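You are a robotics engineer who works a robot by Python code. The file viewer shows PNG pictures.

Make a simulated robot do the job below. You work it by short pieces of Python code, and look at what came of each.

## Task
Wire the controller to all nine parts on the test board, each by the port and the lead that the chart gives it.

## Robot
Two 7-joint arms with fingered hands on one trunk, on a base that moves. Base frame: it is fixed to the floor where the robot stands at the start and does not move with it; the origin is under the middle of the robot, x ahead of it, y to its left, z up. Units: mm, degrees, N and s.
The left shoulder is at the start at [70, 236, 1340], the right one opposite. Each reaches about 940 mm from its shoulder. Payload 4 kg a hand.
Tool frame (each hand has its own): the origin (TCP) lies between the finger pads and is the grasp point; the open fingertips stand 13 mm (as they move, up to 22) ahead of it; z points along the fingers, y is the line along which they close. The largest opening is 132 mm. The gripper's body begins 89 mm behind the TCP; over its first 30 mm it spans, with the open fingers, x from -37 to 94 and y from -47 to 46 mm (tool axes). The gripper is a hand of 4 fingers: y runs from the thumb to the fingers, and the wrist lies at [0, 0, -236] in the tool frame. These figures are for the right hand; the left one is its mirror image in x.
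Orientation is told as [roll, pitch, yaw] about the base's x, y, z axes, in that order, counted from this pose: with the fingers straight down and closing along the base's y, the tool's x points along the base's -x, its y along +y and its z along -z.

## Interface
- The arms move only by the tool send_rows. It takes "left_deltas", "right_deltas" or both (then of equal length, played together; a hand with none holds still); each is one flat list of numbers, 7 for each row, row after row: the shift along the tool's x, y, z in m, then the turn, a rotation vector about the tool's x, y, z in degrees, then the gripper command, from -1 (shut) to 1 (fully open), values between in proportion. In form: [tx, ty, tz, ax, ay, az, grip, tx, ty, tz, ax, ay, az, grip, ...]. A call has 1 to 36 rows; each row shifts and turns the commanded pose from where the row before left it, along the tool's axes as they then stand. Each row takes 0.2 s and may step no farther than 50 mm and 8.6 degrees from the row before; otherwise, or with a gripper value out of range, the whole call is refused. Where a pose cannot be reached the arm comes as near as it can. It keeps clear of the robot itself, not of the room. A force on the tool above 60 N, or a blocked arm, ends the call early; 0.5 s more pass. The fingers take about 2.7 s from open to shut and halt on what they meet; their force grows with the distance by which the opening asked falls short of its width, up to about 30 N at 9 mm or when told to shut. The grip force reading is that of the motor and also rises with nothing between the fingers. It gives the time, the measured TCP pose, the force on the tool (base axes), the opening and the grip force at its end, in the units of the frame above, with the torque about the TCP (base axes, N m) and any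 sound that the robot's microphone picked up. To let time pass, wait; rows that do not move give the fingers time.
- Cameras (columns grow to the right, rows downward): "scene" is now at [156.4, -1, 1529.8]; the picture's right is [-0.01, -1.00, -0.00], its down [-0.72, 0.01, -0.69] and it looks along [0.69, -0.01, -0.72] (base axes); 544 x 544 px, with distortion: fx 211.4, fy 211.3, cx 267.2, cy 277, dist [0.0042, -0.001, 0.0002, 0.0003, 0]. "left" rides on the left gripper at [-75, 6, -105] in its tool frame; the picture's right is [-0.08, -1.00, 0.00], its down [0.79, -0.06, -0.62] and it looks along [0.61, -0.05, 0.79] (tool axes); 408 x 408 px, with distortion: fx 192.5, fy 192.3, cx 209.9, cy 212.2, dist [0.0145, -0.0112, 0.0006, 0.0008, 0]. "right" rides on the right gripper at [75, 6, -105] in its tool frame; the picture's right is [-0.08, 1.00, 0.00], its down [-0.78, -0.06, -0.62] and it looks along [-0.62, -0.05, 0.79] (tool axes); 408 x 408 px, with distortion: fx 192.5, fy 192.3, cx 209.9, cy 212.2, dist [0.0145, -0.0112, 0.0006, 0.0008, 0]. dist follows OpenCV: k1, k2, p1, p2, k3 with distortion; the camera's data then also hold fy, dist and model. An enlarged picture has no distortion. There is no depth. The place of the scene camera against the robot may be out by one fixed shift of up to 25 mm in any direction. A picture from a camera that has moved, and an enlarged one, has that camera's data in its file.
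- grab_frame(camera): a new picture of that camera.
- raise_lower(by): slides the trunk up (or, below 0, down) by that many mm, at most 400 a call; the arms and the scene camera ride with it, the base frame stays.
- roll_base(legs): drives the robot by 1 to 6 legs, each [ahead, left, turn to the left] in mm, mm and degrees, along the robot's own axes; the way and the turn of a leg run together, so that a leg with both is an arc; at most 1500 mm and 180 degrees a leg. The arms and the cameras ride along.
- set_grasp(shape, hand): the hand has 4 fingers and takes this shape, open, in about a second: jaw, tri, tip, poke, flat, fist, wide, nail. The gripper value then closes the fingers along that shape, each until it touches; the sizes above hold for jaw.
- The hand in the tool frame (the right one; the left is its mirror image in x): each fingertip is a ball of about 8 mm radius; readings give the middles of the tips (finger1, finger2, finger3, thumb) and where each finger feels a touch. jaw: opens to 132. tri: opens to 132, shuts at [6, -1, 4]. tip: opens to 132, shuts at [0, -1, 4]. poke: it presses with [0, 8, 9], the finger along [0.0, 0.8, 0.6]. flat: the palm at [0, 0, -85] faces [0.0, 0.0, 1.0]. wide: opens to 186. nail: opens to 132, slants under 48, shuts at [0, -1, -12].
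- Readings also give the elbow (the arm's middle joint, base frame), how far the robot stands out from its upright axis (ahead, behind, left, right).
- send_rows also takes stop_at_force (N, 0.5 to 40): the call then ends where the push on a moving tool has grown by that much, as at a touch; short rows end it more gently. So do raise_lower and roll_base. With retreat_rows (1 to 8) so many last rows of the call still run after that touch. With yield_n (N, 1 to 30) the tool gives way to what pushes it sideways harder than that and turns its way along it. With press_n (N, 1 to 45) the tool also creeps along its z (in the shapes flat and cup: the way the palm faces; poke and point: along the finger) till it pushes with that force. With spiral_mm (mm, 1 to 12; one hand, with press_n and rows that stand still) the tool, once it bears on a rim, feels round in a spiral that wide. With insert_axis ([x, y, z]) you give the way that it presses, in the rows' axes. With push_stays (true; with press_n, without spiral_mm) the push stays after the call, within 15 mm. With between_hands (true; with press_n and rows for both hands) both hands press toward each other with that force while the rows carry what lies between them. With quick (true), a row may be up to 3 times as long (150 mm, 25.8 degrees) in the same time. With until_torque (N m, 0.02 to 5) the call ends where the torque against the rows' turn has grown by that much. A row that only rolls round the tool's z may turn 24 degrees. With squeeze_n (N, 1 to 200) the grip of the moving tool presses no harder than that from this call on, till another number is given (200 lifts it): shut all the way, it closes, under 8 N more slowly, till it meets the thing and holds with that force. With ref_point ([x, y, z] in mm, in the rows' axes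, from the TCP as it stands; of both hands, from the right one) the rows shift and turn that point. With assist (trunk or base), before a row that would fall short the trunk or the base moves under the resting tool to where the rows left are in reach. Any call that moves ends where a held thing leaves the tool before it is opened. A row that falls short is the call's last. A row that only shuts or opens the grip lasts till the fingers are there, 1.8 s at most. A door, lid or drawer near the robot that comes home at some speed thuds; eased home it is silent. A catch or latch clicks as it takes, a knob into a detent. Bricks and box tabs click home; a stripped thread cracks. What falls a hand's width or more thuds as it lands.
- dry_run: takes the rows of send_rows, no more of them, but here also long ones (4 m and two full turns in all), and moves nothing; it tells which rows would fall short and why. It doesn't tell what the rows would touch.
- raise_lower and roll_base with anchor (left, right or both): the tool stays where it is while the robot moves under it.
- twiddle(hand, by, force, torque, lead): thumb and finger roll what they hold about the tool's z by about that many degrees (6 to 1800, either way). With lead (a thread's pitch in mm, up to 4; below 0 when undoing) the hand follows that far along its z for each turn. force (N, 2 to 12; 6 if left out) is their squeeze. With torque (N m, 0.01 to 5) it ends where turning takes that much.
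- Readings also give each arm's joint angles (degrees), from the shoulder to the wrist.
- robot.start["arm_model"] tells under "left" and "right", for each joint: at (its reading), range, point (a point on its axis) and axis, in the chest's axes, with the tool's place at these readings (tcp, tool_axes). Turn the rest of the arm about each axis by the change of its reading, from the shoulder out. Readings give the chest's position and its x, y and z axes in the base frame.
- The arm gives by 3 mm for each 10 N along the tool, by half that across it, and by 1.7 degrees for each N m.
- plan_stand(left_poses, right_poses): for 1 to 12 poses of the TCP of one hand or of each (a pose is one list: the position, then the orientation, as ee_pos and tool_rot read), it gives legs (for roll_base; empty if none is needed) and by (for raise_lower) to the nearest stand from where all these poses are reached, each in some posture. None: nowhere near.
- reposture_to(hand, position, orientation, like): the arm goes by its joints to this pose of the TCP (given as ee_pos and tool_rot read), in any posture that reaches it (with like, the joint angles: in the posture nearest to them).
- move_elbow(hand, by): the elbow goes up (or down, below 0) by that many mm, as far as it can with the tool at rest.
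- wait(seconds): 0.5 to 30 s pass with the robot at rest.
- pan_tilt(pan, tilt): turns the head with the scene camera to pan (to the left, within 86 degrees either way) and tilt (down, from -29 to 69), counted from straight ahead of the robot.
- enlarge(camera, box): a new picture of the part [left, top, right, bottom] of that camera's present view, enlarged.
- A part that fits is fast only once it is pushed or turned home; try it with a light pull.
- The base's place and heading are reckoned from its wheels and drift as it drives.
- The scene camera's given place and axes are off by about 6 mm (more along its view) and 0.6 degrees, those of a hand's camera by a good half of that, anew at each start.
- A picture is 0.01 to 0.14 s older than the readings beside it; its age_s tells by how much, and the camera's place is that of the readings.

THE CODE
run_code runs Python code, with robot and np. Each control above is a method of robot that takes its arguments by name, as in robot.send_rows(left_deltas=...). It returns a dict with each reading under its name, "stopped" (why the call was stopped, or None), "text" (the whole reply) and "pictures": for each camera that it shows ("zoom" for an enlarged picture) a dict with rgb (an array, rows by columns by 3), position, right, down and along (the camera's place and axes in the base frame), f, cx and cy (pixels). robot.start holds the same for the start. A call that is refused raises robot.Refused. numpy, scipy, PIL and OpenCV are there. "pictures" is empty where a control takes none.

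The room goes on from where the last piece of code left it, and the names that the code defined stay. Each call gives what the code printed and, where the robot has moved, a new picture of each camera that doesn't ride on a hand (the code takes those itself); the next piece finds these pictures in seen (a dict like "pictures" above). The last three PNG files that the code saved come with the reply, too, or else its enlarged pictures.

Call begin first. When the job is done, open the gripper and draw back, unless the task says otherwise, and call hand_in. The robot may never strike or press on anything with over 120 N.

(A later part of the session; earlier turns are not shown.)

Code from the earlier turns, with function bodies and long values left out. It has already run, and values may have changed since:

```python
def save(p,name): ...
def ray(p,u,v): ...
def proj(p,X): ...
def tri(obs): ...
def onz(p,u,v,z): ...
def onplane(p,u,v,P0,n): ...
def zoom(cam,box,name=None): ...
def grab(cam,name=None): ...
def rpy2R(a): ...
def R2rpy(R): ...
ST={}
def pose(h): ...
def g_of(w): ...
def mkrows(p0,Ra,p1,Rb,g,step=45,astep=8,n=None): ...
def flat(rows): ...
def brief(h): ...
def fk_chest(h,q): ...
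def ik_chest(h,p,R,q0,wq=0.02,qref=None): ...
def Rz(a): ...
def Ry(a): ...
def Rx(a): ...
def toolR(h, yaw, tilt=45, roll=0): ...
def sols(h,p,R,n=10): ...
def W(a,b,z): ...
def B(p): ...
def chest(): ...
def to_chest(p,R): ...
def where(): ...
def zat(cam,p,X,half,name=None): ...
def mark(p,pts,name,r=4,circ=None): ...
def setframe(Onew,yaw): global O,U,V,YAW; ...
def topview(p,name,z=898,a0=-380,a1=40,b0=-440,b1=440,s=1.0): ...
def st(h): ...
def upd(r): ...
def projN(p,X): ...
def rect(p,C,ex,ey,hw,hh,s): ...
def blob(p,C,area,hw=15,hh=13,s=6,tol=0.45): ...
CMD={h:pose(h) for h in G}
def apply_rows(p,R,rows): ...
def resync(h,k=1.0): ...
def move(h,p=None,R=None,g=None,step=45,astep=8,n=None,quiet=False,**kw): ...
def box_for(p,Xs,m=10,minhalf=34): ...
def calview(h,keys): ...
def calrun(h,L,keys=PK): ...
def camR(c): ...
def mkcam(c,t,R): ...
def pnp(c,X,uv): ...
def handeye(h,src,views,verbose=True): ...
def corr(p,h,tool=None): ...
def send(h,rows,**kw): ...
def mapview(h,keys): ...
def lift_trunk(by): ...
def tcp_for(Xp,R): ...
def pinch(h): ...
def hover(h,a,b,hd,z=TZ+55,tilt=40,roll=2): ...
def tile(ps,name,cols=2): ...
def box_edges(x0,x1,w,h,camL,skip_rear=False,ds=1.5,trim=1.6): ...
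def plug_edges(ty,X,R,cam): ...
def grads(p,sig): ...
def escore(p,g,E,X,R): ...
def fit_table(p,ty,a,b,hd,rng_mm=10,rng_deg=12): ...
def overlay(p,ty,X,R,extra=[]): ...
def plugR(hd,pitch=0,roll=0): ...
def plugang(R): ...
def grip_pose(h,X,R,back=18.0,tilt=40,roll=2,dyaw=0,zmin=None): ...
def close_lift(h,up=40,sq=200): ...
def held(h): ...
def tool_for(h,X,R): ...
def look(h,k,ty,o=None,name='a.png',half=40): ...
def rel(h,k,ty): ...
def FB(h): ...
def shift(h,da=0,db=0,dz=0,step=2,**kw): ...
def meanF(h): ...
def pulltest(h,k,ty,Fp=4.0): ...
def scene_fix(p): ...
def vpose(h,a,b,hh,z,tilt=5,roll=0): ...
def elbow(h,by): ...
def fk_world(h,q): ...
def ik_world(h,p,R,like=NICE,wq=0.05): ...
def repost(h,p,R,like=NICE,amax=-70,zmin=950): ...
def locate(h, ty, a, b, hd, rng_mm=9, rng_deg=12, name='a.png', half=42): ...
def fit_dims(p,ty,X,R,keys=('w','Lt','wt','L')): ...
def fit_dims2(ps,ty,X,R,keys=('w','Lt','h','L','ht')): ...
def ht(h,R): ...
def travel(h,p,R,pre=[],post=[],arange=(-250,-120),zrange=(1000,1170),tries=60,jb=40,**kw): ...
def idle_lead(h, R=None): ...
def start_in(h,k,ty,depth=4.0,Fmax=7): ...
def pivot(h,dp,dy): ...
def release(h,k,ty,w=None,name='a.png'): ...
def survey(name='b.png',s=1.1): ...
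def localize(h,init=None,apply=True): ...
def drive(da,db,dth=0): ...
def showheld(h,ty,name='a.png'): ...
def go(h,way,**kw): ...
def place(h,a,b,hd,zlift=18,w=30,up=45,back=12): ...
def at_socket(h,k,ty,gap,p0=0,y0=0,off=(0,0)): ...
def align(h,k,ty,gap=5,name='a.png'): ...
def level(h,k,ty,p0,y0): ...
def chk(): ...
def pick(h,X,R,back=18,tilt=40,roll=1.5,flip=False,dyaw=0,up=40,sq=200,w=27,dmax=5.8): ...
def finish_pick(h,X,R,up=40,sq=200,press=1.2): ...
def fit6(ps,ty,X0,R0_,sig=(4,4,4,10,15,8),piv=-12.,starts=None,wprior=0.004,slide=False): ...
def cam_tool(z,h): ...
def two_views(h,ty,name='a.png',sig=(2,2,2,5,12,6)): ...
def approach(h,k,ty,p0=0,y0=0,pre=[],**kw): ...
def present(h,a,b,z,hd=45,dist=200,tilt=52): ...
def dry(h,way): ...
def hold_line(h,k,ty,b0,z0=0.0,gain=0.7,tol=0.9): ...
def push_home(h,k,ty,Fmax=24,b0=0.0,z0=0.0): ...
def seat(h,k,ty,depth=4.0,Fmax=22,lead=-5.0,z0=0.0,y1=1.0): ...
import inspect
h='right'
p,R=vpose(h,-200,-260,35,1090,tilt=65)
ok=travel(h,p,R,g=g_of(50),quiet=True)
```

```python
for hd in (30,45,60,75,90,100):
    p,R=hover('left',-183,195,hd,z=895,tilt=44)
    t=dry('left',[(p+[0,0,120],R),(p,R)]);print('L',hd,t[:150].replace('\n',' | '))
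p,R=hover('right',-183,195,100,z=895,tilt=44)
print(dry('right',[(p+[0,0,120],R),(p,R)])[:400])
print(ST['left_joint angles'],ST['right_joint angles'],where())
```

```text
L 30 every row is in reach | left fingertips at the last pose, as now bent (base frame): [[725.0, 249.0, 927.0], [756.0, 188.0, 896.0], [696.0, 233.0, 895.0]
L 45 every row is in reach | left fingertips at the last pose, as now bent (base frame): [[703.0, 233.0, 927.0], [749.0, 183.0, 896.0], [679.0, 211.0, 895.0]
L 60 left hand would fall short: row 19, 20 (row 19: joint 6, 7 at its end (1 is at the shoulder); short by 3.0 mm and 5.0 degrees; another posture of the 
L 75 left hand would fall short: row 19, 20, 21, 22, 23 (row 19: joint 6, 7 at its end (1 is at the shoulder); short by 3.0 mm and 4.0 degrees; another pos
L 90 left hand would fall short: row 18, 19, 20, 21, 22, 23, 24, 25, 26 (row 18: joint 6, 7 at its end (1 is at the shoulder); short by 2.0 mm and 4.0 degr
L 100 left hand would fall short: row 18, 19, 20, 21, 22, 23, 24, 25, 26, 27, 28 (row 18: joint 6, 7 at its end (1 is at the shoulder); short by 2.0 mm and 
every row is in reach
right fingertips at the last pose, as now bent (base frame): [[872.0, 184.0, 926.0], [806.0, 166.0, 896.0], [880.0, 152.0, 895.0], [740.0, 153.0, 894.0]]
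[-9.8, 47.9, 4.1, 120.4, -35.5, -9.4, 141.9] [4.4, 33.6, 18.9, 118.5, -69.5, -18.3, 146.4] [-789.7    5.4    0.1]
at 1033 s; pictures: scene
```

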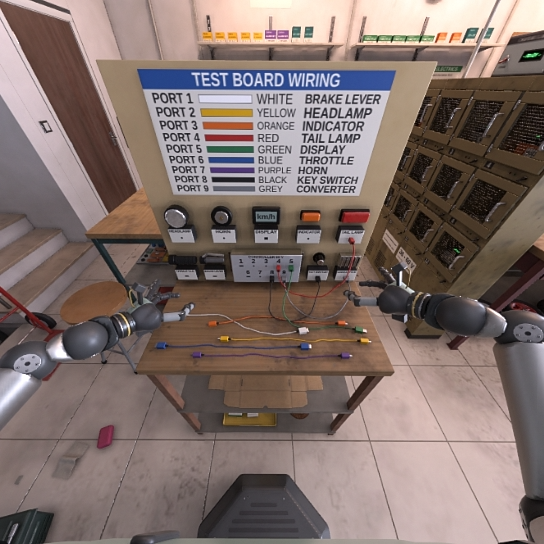

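```python
ok=go('left',[vpose('left',-230,480,-35,1100,tilt=70)],quiet=True);print(ok)
h='right'
p,R=hover(h,-183,190,100,z=940,tilt=40)
ok=travel(h,p+[0,0,80],R,post=[(p,R)],g=g_of(22),quiet=True);print(ok,B(pose(h)[0]))
if ok: X,Rp,z=locate(h,'round',-183,195,100)
```

```text
left B [-231.9  477.2 1101.7] err [ 0.8 -5.9  0.3] 0.2 deg F [-1.2  0.5  0.3] w 49.9 q [-22.  62.  32.  97. -48.  23. 141.] stop 
True
True [-179.8  186.9  942.7]
located front [-187.   205.5   99.6] score 0.66
at 1040 s; pictures: scene, a.png
```

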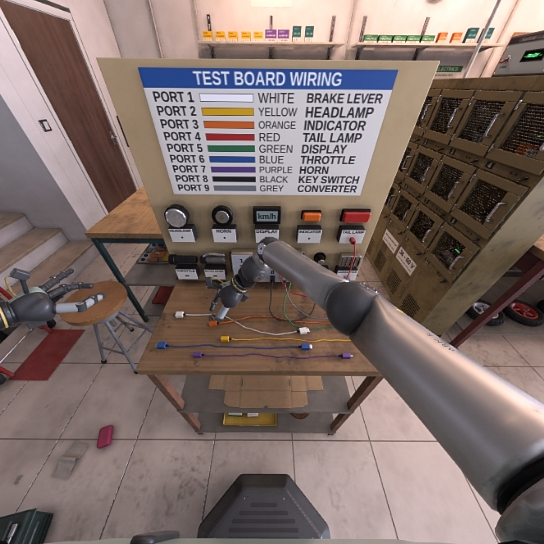

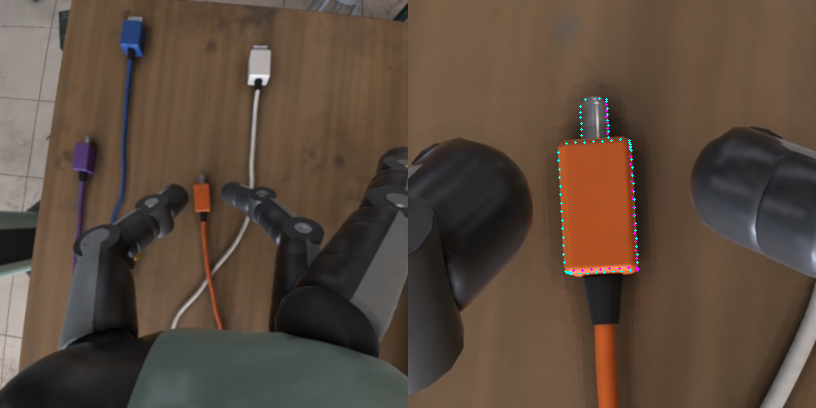

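```python
ok=pick(h,X,Rp,back=14,tilt=36,roll=2,up=40,w=22,sq=15);print(ok)
if ok:
    showheld(h,'round')
    r=shift(h,-90,30,0,step=10,stop_at_force=5);print(FB(h))
    Zs=survey('b.png',s=1.3)
```

```text
right B [-182.9  189.3  896.1] err [ 0.2 -1.3  5.4] 0.2 deg F [0.6 0.4 0.2] w 22.0 q [ 69. -12. -78.  24. -62.  10. 110.] stop stopped in row 7 (right hand): the force on the tool changed by as much as was asked; the 
pinch at [-184.2  191.6  892.7] rel plug [-14.2  -0.5   4.9] None
pressed [-0.7  0.   2.6] [-13.9  -0.3   4.6]
[[23.1, 77.3, 3.9], [0.4, 12.5, 5.0], [-22.5, 77.9, 3.9], [0.0, -13.6, 3.6]] w 11.2 gf 6.8 [None, [0.1, 7.2, 3.6], None, [0.2, -7.4, 3.8]] F [-0.6, -0.5, 0.2]
True
[-0.6  0.3  0.5]
at 1052 s; pictures: scene, a.png, b.png
```

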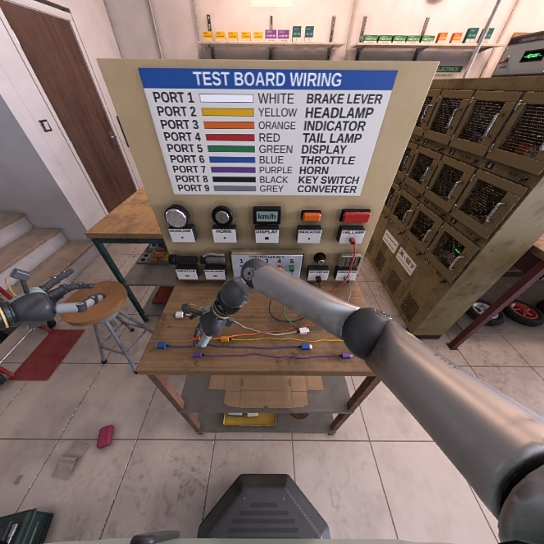

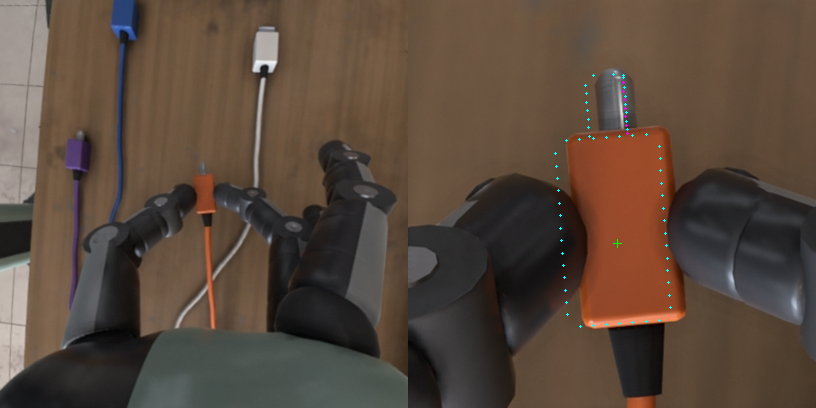

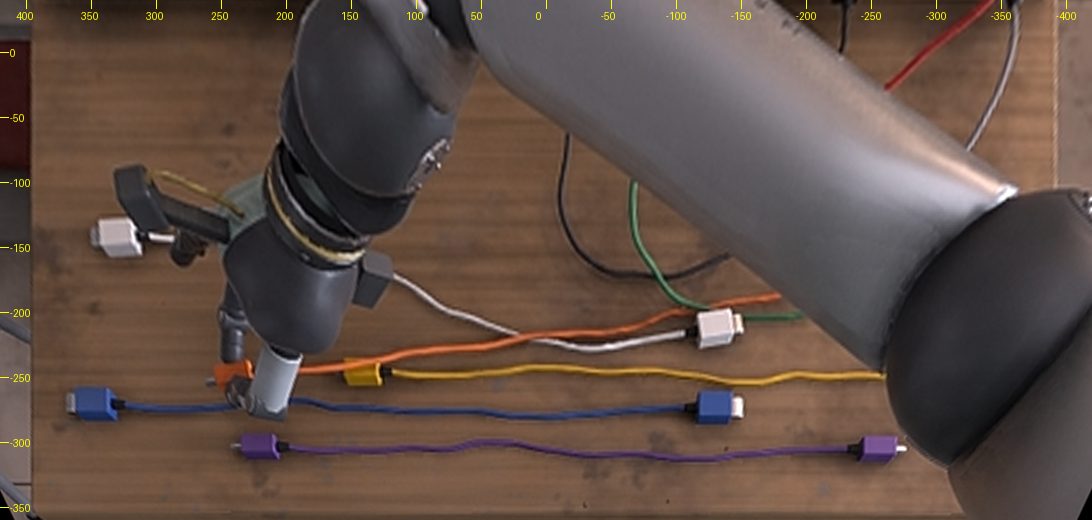

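```python
shift(h,0,0,25,step=10)
Rq=plugR(62);pq,Rtq=tool_for(h,W(-190,170,960),Rq)
ok=go(h,[(pq,Rtq)],step=15,astep=6,quiet=True);print(ok)
ok=place(h,-115,95,28,w=26,up=50);print(ok)
X,Rp,z=locate(h,'round',-115,95,28,rng_mm=12,rng_deg=25)
```

```text
True
right B [-117.8   92.2  900.2] err [0.4 0.3 3.4] 0.1 deg F [0.1 0.3 0.6] w 11.3 q [ 40.   4. -49.  74. -34. -59. 148.] stop stopped in row 4 (right hand): the force on the tool changed by as much as was asked; the 
release at [-103.9  101.   892.2]
True
located front [-103.1   97.3    8.3] score 0.69
at 1065 s; pictures: scene, a.png
```

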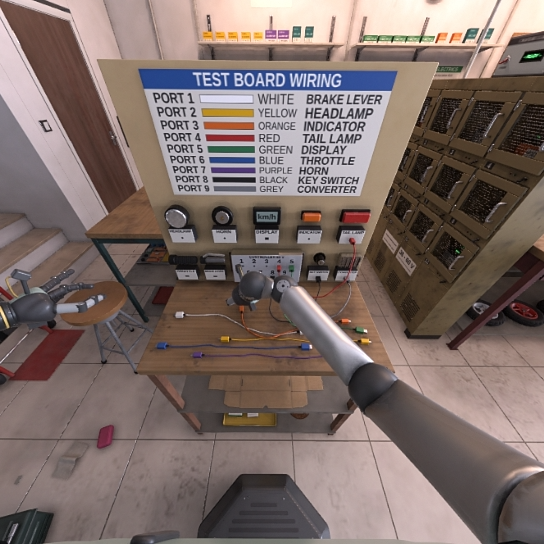

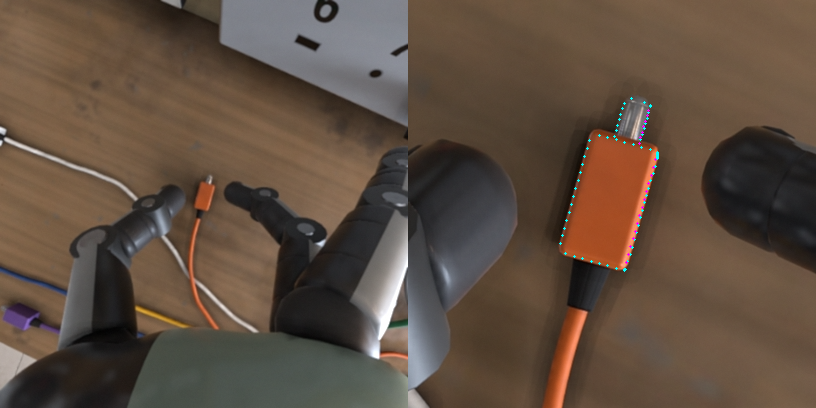

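```python
shift('right',-40,0,70,step=20)
p,R=vpose('right',-220,-230,35,1080,tilt=65)
ok=travel('right',p,R,g=g_of(50),quiet=True);print(ok,B(pose('right')[0]))
h='left'
p,R=hover(h,-121,95,8,z=940,tilt=42)
ok=travel(h,p+[-30,0,90],R,post=[(p,R)],g=g_of(22),quiet=True);print(ok,B(pose(h)[0]))
if ok: X,Rp,z=locate(h,'round',-115,95,8)
```

```text
True [-218.7 -232.9 1084.5]
True [-125.8   91.8  943.1]
located front [-101.5   97.7    8.2] score 0.65
at 1074 s; pictures: scene, a.png
```

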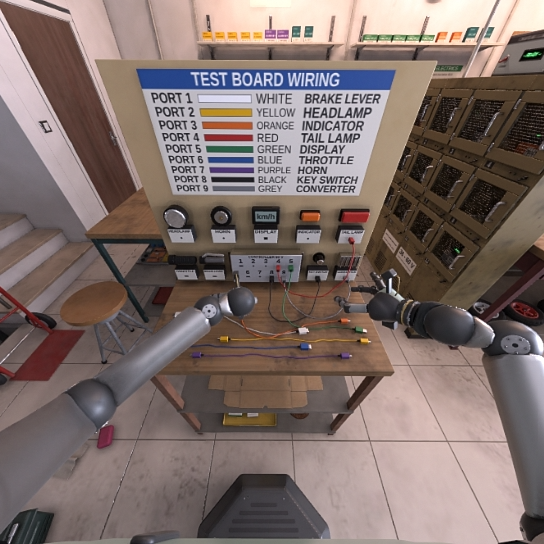

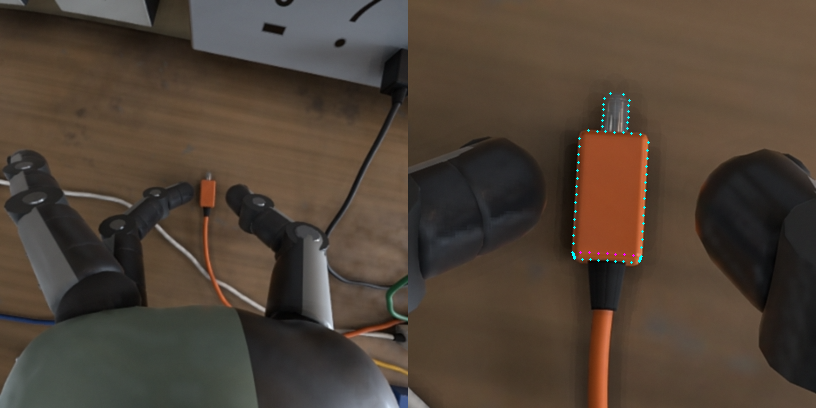

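```python
ok=pick(h,X,Rp,back=18.5,tilt=44,roll=2,up=40,w=22);print(ok)
if ok: showheld(h,'round')
```

```text
left B [-121.5   93.6  896.2] err [ 1.  -3.2  5.8] 0.2 deg F [-0.5  0.5  0.1] w 23.1 q [ 33.  21. -58.  91.   7. -73. 148.] stop stopped in row 7 (left hand): the force on the tool changed by as much as was asked; the c
pinch at [-118.5   93.1  893.2] rel plug [-17.5  -2.1   5.4] [None, None, None, [6.4, -23.0, 13.7]]
pressed [ 0.4 -0.1  3.8] [-17.2  -0.4   4.8]
[[-23.0, 79.9, 4.2], [0.3, 12.2, 5.0], [22.5, 82.3, 1.5], [0.1, -13.7, 3.2]] w 11.1 gf 13.5 [None, [-0.7, 6.4, 4.3], None, [0.6, -7.0, 3.3]] F [1.4, 0.2, -1.0]
True
at 1082 s; pictures: scene, a.png
```

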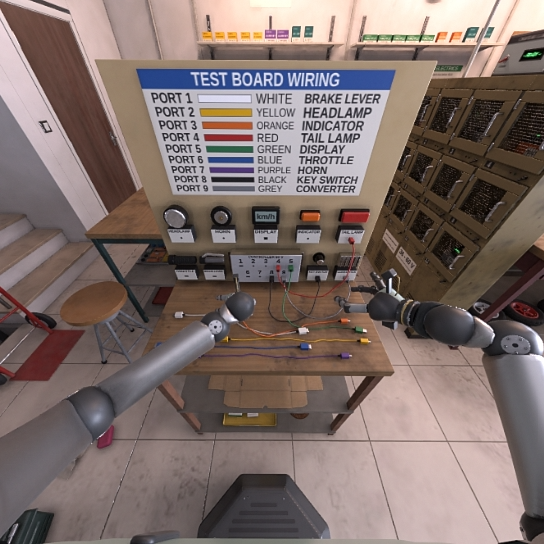

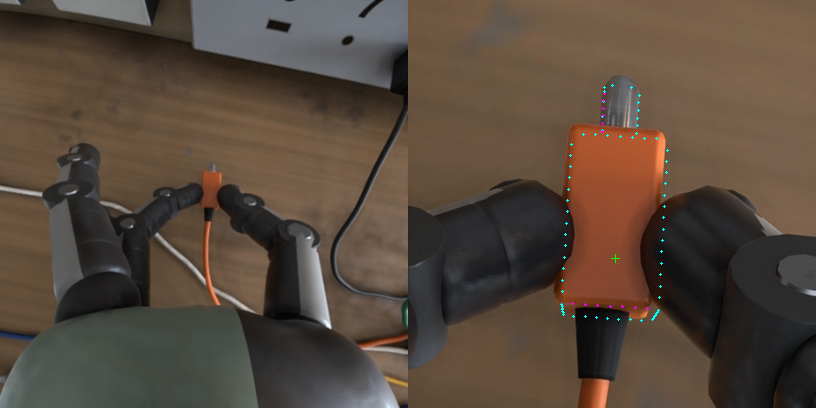

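```python
ph,po=present(h,-160,40,1065,hd=45,tilt=50)
ok=go(h,[(CMD[h][0]+[-25,0,60],CMD[h][1]),ph],step=20,astep=6,quiet=True);print(ok)
ok2=travel('right',*po,g=g_of(50),arange=(-260,-200),zrange=(1020,1090),quiet=True);print(ok2)
if ok and ok2: two_views(h,'round')
```

```text
True
True
fit [-145.3   28.3 1063.2] [-45.2  -7.6  -6.8] 0.53 pinch in plug [-18.3  -0.9   3.7] idle lead 6.0 gf 13.0
at 1088 s; pictures: scene, a.png
```

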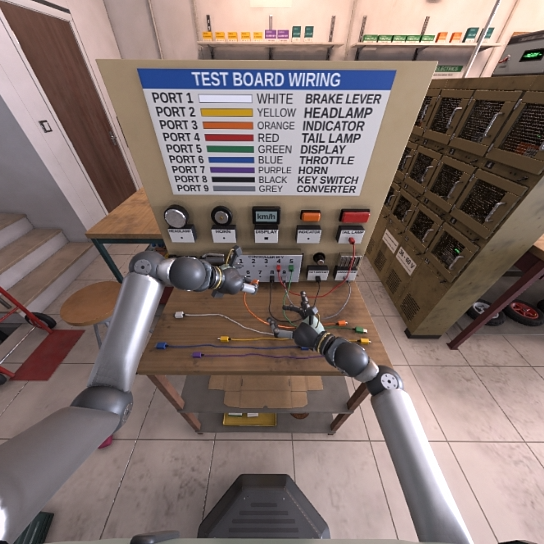

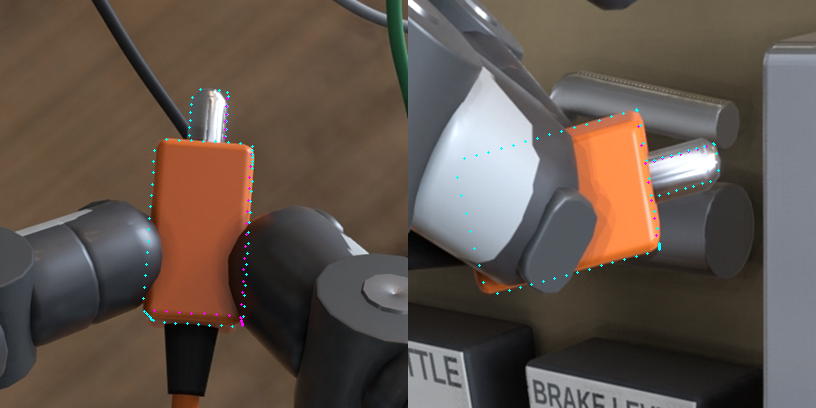

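```python
p,R=vpose('right',-230,-260,35,1080,tilt=68)
ok=travel('right',p,R,g=g_of(50),quiet=True);print(ok)
k,ty='p3','round'
d=approach(h,k,ty,p0=2,y0=1)
```

```text
True
ang [ 0.6 -2.   0.2] tip [-4.9 -0.  -0.2] socket [-0.1 -3.8  6.5  6.2 30.6]
[-1.1  0.1  2.1]
ang [ 0.6 -2.1  0.2] tip [-6.4  0.1  1.3] socket [-0.9 -2.3  6.5  6.3 31.6]
[ 1.4  0.8 -0.1]
at 1095 s; pictures: scene, a.png
```

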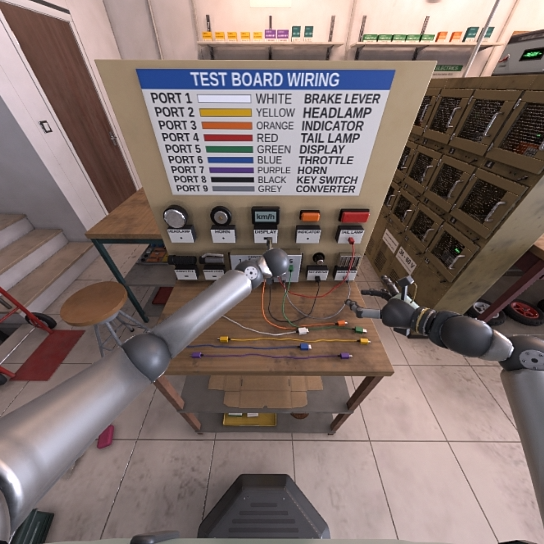

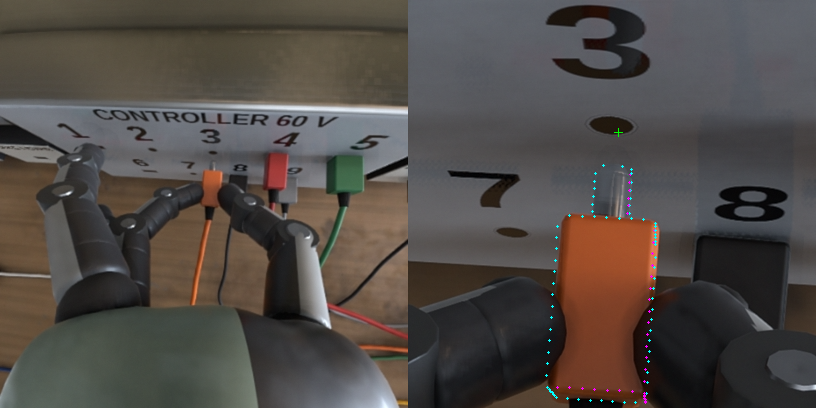

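```python
shift(h,1.0,0.7,-0.7);print(rel(h,k,ty))
sn=seat(h,k,ty,lead=-5)
```

```text
[-4.9  1.7  1.4]
   [-3.4  1.9  1.3] [0.5 0.2 0.5]
   [-0.2  1.5  1.3] [ 0.3 -0.2 -0.6]
   [1.9 2.5 0.7] [ 0.2  0.7 -0.6]
   [2.1 0.5 1.6] [-0.9  1.4  0.8]
   [2.7 0.9 1.7] [-2.1  2.2  0.6]
   [3.2 1.2 2. ] [-2.7  2.5 -0.5]
   [5.3 0.  1.4] [-4.2  1.7  0.7]
socket seen [ 3.8  3.8 -0.   2.8 11.7 15.8] | plug tip rel [5.3 0.  1.4] [ 0.7 -2.1  0.3]
pivoted [-3.6  2.2 -1.4] idle lead 1.1
   [5.9 0.1 0.5] [-3.6  2.2 -1.4]
pivoted [-3.  -0.3 -3.3] idle lead -4.1
   [6.3 0.5 1.7] [-1.8  2.4 -5.5]
   [6.2 0.9 1.2] [-6.   2.8 -4.1] 
   [6.5 0.8 0.9] [-7.8  5.  -3.7] 
   [ 8.4 -0.2 -0.1] [-9.4  3.6 -4.1] 
   [ 8.5 -0.3 -0.2] [-11.3   4.4  -2.5] 
   [ 7.6 -0.2  0.5] [-13.4   3.6  -3.3] 
SOUND: heard: snap
   [11.5  0.4 -0.7] [-9.7  4.  -2.7] 
   [11.8  0.5 -0.4] [-11.8   5.3  -3.3] 
   [12.   0.4 -0.5] [-13.    5.9  -3.3] 
   [13.5  0.2 -0.4] [-18.6   6.4  -3. ] 
snap True
socket seen None | plug tip rel [13.5  0.2 -0.4] [ 0.9 -1.4  0.3]
at 1112 s; pictures: scene, b.png, a.png
```

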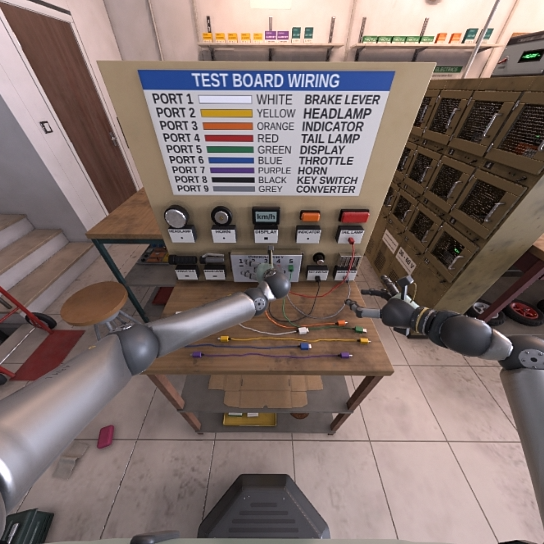

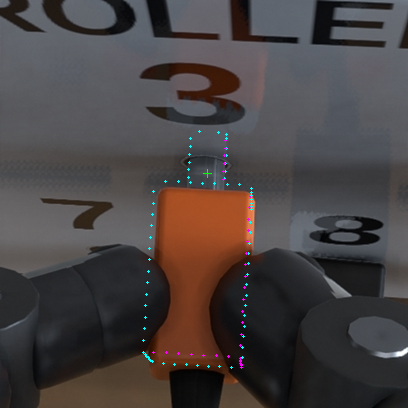

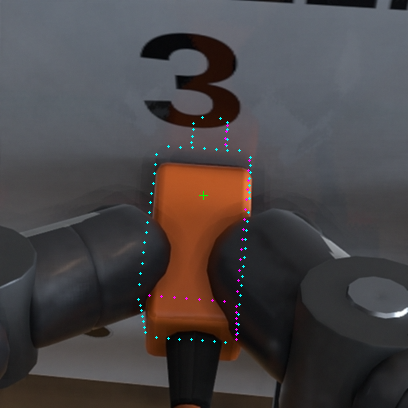

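```python
release(h,k,ty)
shift(h,-60,0,30,step=15)
ok=travel(h,*vpose(h,-220,200,-35,1080,tilt=65),g=g_of(30),quiet=True);print(ok)
Zs=survey('b.png',s=1.3)
```

```text
pull [ 4.4  2.9 -4.7] [11.1  0.1 -0.7]
eased [ 0.6  2.9 -3.5] [11.3  0.1 -0.9]
F [ 0.5  0.1 -0.4]
True
at 1129 s; pictures: scene, a.png, b.png
```

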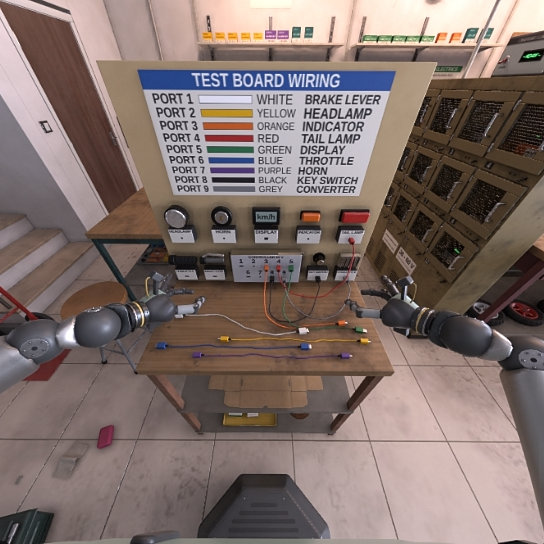

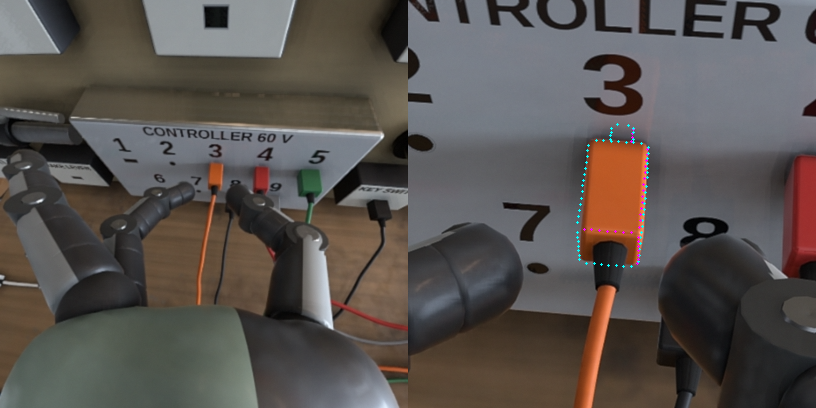

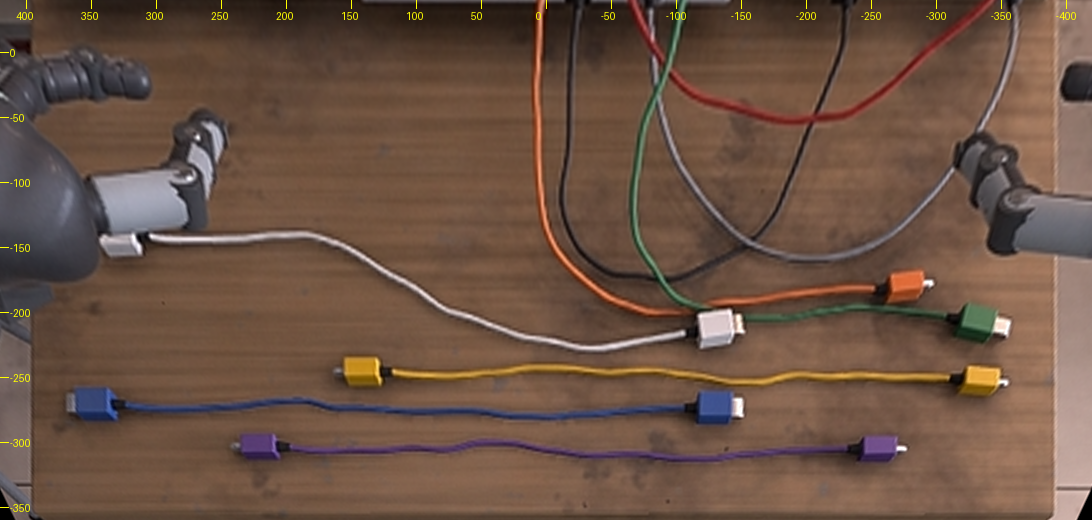

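```python
ok=go('right',[vpose('right',-260,-520,35,1150,tilt=68)],quiet=True);print(ok,B(pose('right')[0]))
h='left'
p,R=hover(h,-208,-324,-100,z=940,tilt=42)
via=hover(h,-250,-100,-70,z=1070,tilt=50)
print(dry(h,[via,(p+[-20,0,90],R),(p,R),(p-[0,0,48],R)])[:300])
for t in (44,52):
    print(dry(h,[hover(h,-120,0,0,z=1150,tilt=t),hover(h,-5,0,0,z=1126,tilt=t)])[:200])
```

```text
True [-261.3 -524.1 1152.2]
left hand would fall short: row 22, 23, 24, 25 (row 22: joint 2, 7 at its end (1 is at the shoulder); short by 7.0 mm and 0.0 degrees; the last pose is in reach with the trunk moved by -100.0 mm; with assist the robot looks for a place from which the rows are in reach)
left fingertips at the last po
left hand would fall short: row 4, 5, 6, 7 (row 4: joint 5, 7 at its end (1 is at the shoulder); short by 8.0 mm and 2.0 degrees; another posture of the arm reaches the last pose; with assist the robo
every row is in reach
left fingertips at the last pose, as now bent (base frame): [[953.0, 72.0, 1158.0], [954.0, -7.0, 1127.0], [925.0, 72.0, 1122.0], [955.0, -55.0, 1126.0]]
at 1131 s; pictures: scene
```

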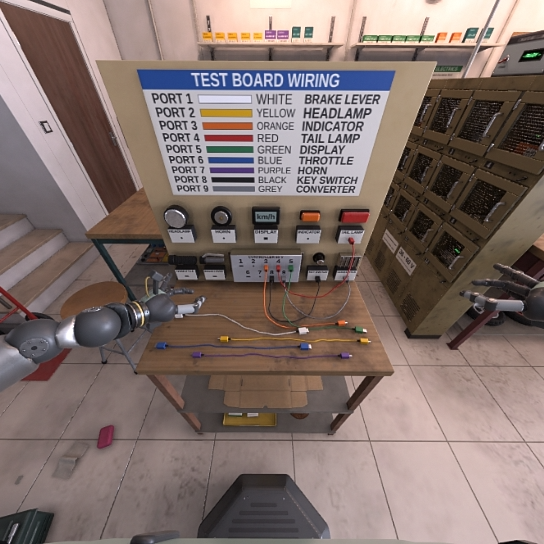

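```python
print(where(),chest())
drive(0,-140)
ok=travel(h,*vpose(h,-150,70,-5,1085,tilt=65),g=g_of(27),quiet=True);print(ok,B(pose(h)[0]))
x=localize(h);x=localize(h);print(where())
p,R=hover(h,-208,-324,-100,z=940,tilt=42)
via=hover(h,-250,-150,-70,z=1070,tilt=50)
print(dry(h,[via,(p+[-20,0,90],R),(p,R),(p-[0,0,48],R)])[:300])
save(grab(h),'a.png')
```

```text
[-789.7    5.4    0.1] (array([ 172.8,  -45.8, 1340.8]), array([[ 1., -0.,  0.],
       [ 0.,  1., -0.],
       [-0.,  0.,  1.]]))
base [-792.7 -137.    -0.1] None
True [-155.4   71.7 1088. ]
localize n 11 shift [0.41, 0.25, 0.16, -0.11] res 0.27
localize n 11 shift [-0.01, 0.0, 0.17, 0.0] res 0.26
[-792.8 -138.7    0.1]
every row is in reach
left fingertips at the last pose, as now bent (base frame): [[858.0, -380.0, 923.0], [782.0, -362.0, 893.0], [867.0, -346.0, 894.0], [738.0, -354.0, 893.0]]
at 1134 s; pictures: scene, a.png
```

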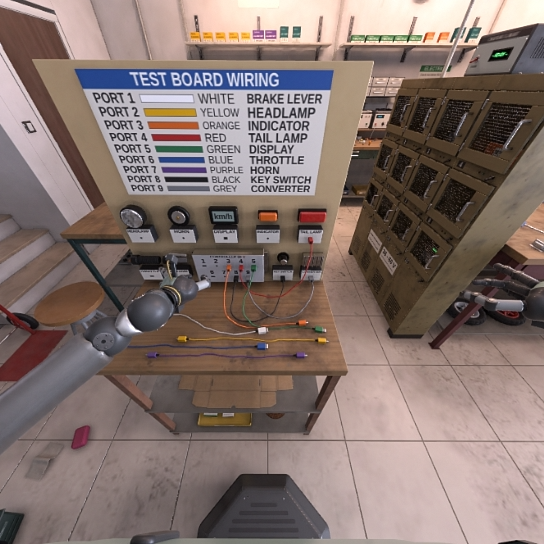

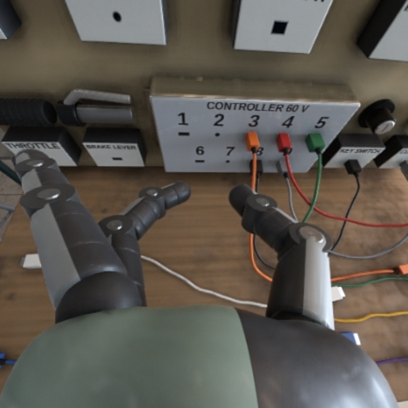

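```python
ok=go(h,[via,(p+[-20,0,90],R),(p,R)],g=g_of(27),quiet=True);print(ok,FB(h))
if ok: X,Rp,z=locate(h,'sq',-208,-330,-100)
```

```text
True [-0.2 -0.2 -0.1]
located front [-210.5 -345.6 -102.8] score 0.66
at 1141 s; pictures: scene, a.png
```

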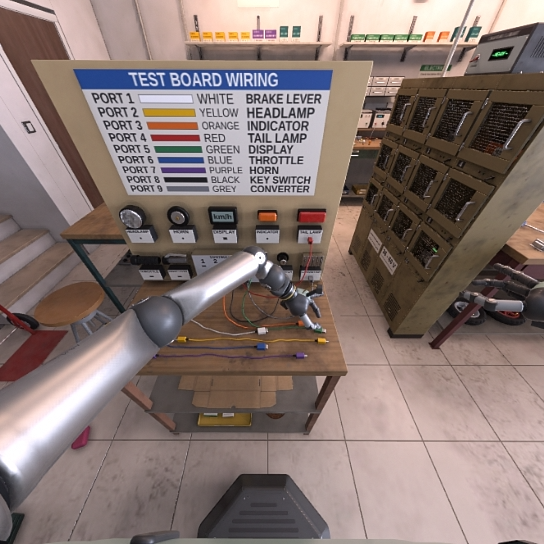

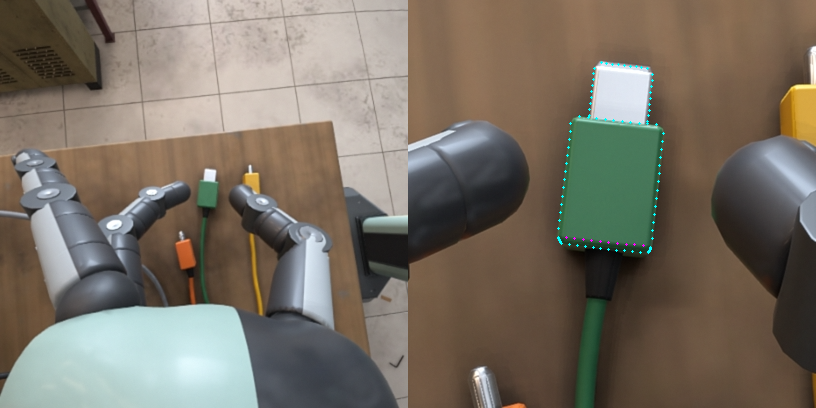

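```python
ok=pick(h,X,Rp,back=18.5,tilt=44,roll=2,up=40,w=27);print(ok)
if ok: showheld(h,'sq')
```

```text
left B [-204.3 -325.7  895.8] err [1.4 0.4 5.4] 0.2 deg F [-0.3 -0.4 -0.1] w 27.5 q [ 65.  -8. -73.  30. -63.  13. 105.] stop stopped in row 7 (left hand): the force on the tool changed by as much as was asked; the c
pinch at [-205.9 -328.3  892.7] rel plug [-17.9   0.7   4.9] None
pressed [0.4 0.7 4.5] [-18.2   0.7   4.6]
[[-22.6, 79.7, 3.2], [-0.6, 13.6, 5.3], [23.1, 78.5, 4.3], [-0.5, -16.9, 2.9]] w 13.4 gf 13.4 [None, [-0.2, 9.4, 5.8], None, [-0.6, -10.9, 4.1]] F [-0.7, -1.2, -0.7]
True
at 1149 s; pictures: scene, a.png
```

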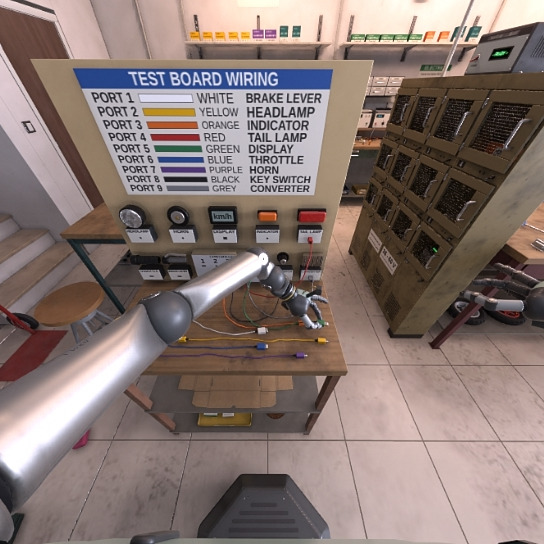

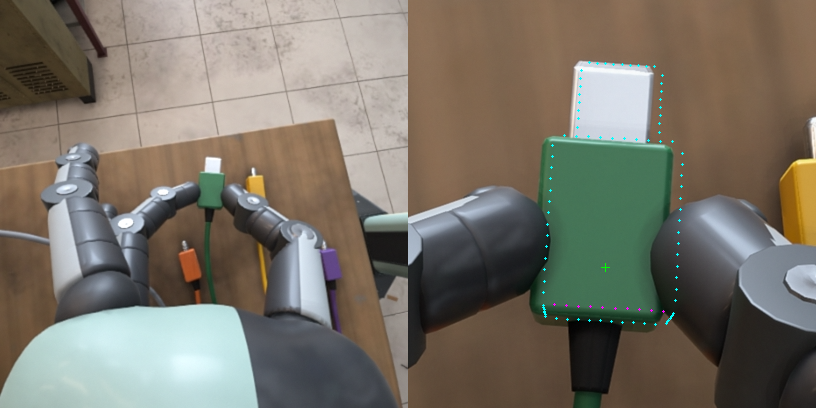

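```python
ph,po=present(h,-160,-70,1120,hd=45,tilt=50)
v1=(CMD[h][0]+W(-30,25,90)-W(0,0,0),CMD[h][1])
ok=travel(h,*ph,pre=[v1,hover(h,-210,-200,-72,z=1080,tilt=48)],step=20,astep=6,quiet=True);print(ok,FB(h))
ok2=ok and travel('right',*po,g=g_of(50),arange=(-280,-200),zrange=(1040,1130),quiet=True);print(ok2)
if ok and ok2: za,zb,p2=two_views(h,'sq');save(p2,'b.png')
```

```text
True [0.3 0.2 0.4]
True
fit [-147.   -83.3 1116.8] [-46.6  -5.7  -5.5] 0.54 pinch in plug [-17.3  -1.3   4.6] idle lead 5.2 gf 13.8
at 1159 s; pictures: scene, a.png, b.png
```

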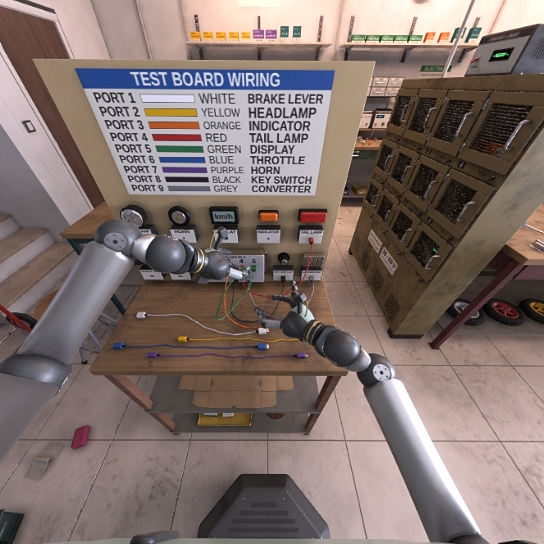

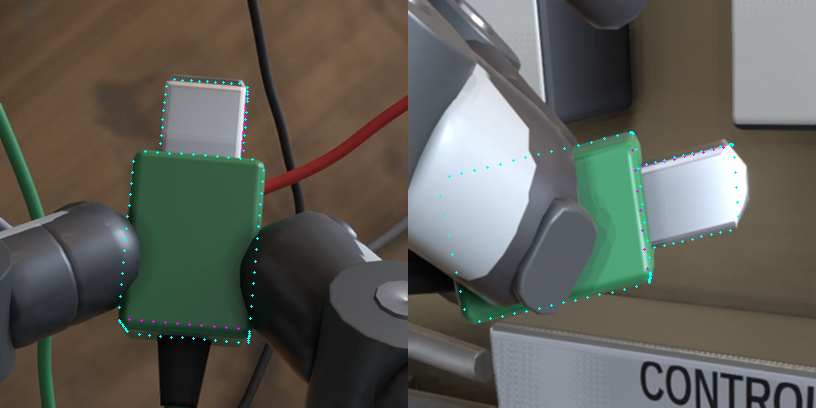

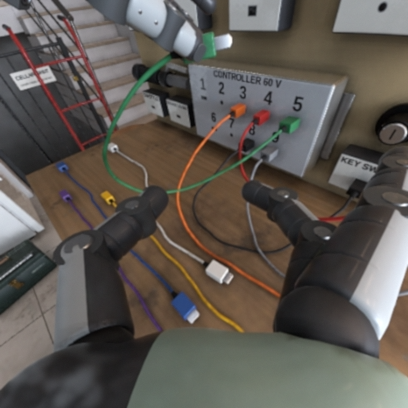

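```python
ok=travel('right',*vpose('right',-260,-430,35,1110,tilt=68),g=g_of(50),quiet=True);print(ok)
k,ty='disp','sq'
d=approach(h,k,ty,p0=0,y0=0)
```

```text
True
via [([-219.0, -26.0, 1104.0], [-15.0, 62.0])] try 3
ang [-0.3  0.  -0.3] tip [-6.7 -0.9 -1.8] socket [  1.1  -0.6  12.8   9.2 115.1]
[ 0.7 -0.2  2.1]
ang [-0.3 -0.  -0.4] tip [-6.5 -0.5  1.9] socket [  0.3  -1.4  13.    9.2 116.1]
[ 1.5  0.2 -1.2]
at 1169 s; pictures: scene, a.png
```

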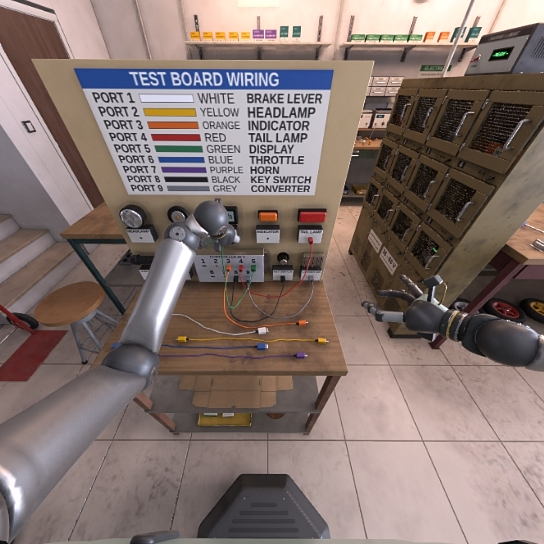

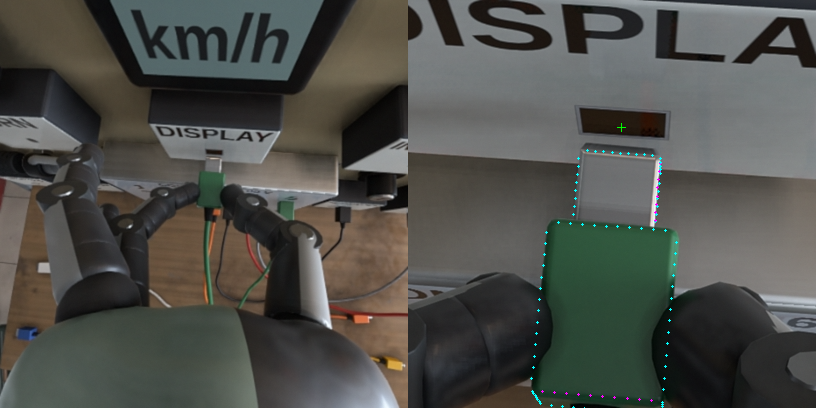

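```python
shift(h,1.0,0.1,-1.2);print(rel(h,k,ty))
sn=seat(h,k,ty,lead=None,Fmax=24)
```

```text
[-5.5 -1.  -0.2]
   [-2.2  0.6  0.5] [ 0.8 -0.4 -0.5]
   [ 0.2 -0.2 -0.9] [ 0.2 -0.  -0.2]
   [ 1.3 -1.1 -0.3] [-0.4  0.2 -1. ]
   [ 2.6 -0.   1.4] [-2.5  0.3 -0.3]
   [ 2.3 -0.4  0.6] [-4.1 -0.  -0.3]
   [ 4.4  0.1 -0.9] [-4.1  0.4 -0.7]
socket seen None | plug tip rel [ 4.4  0.1 -0.9] [-0.   0.  -0.2]
   [ 5.9 -0.5  1. ] [-7.4 -0.8 -1.7] 
   [ 6.2 -0.6  0.9] [-10.    1.7  -0.9] 
   [ 6.9 -1.1  1.2] [-9.  -0.6 -1.7] 
   [ 7.1 -1.   0.7] [-10.5   0.3  -0.9] 
   [ 7.7 -1.2  0.9] [-11.9  -0.4  -1.6] 
   [9.8 0.9 1.7] [-14.5  -1.2  -0.2] 
   [10.3  0.9  1.7] [-16.   -2.3  -1.3] 
   [10.8 -0.2 -0. ] [-14.7  -1.5  -0.5] 
SOUND: heard: snap
   [13.1 -0.4 -0.2] [-11.6  -0.6  -0.3] 
   [13.3 -0.5  0. ] [-13.6  -1.6  -0.1] 
   [13.5 -0.5  0.1] [-17.2  -0.9  -0.8] 
snap True
socket seen None | plug tip rel [13.5 -0.5  0.1] [-0.1  0.  -0.1]
at 1182 s; pictures: scene, b.png, a.png
```

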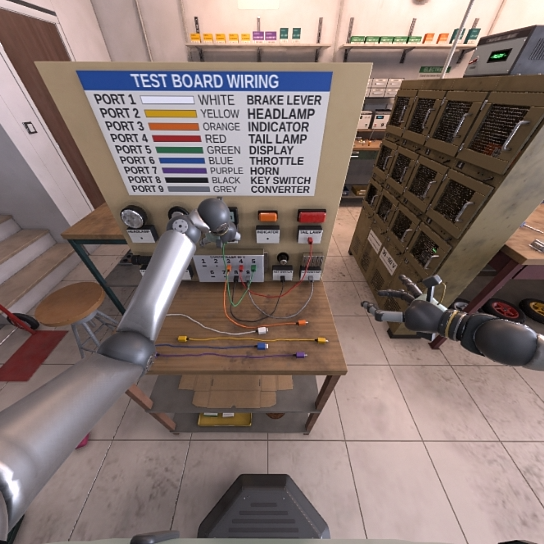

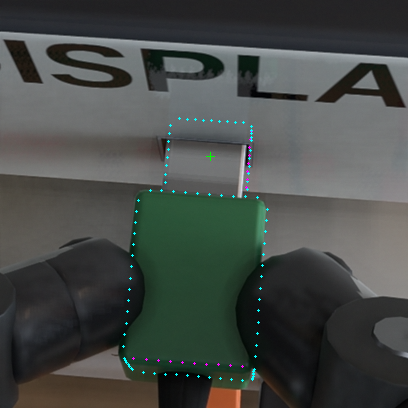

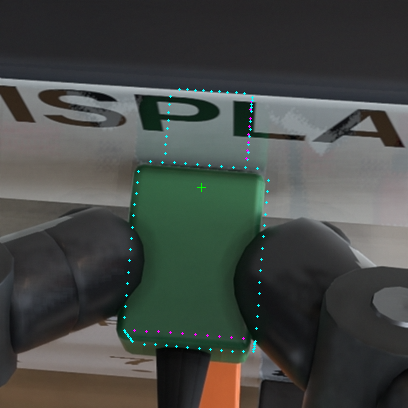

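```python
release(h,k,ty)
shift(h,-110,0,10,step=20)
ok=travel(h,*vpose(h,-260,120,-40,1140,tilt=60),g=g_of(22),quiet=True);print(ok)
Zs=survey('b.png',s=1.3)
```

```text
left B [  -7.6   -0.1 1132.7] err [ 5.   0.9 -0.6] 0.1 deg F [ 1.6 -1.3  0.3] w 13.2 q [ 48.   6. -18.  84. -38. -86. 144.] stop 
pull [ 4.3 -2.2  1. ] [12.7  0.5 -1.4]
eased [ 2.9 -2.4  0.8] [12.7  0.7 -1.4]
F [ 0.4 -0.2 -0.4]
via [([-164.0, 48.0, 1117.0], [-11.0, 67.0])] try 16
True
at 1199 s; pictures: scene, a.png, b.png
```

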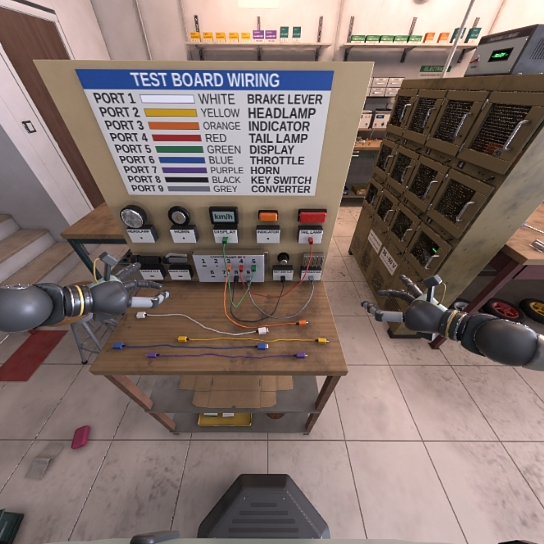

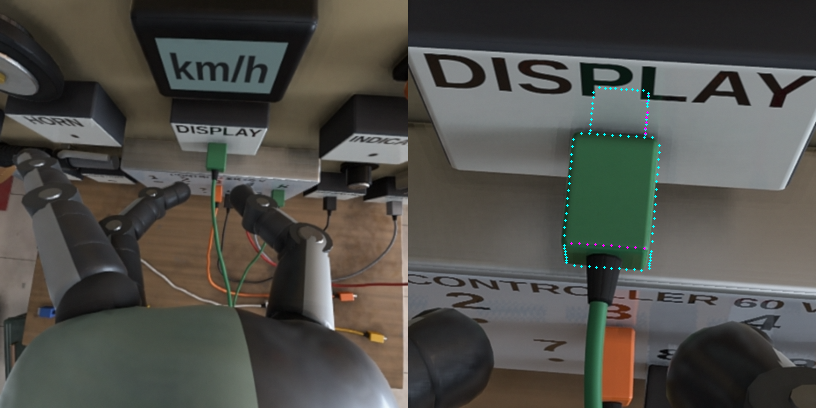

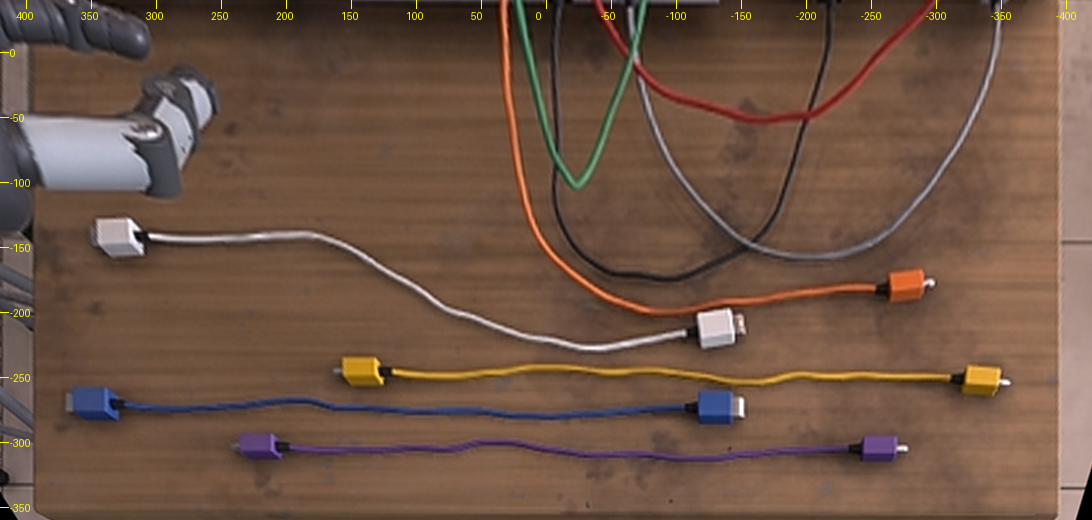

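```python
p,R=hover(h,-180,-269,-85,z=938,tilt=42)
v1=hover(h,-280,-130,-65,z=1080,tilt=50);v2=hover(h,-240,-275,-85,z=990,tilt=42)
ok=travel(h,*v1,post=[v2,(p,R)],g=g_of(22),arange=(-300,-230),zrange=(1060,1170),quiet=True);print(ok,FB(h))
if ok: X,Rp,z=locate(h,'round',-180,-275,-85)
```

```text
True [0.3 0.1 0.9]
located front [-178.2 -290.   -83.9] score 0.66
at 1204 s; pictures: scene, a.png
```

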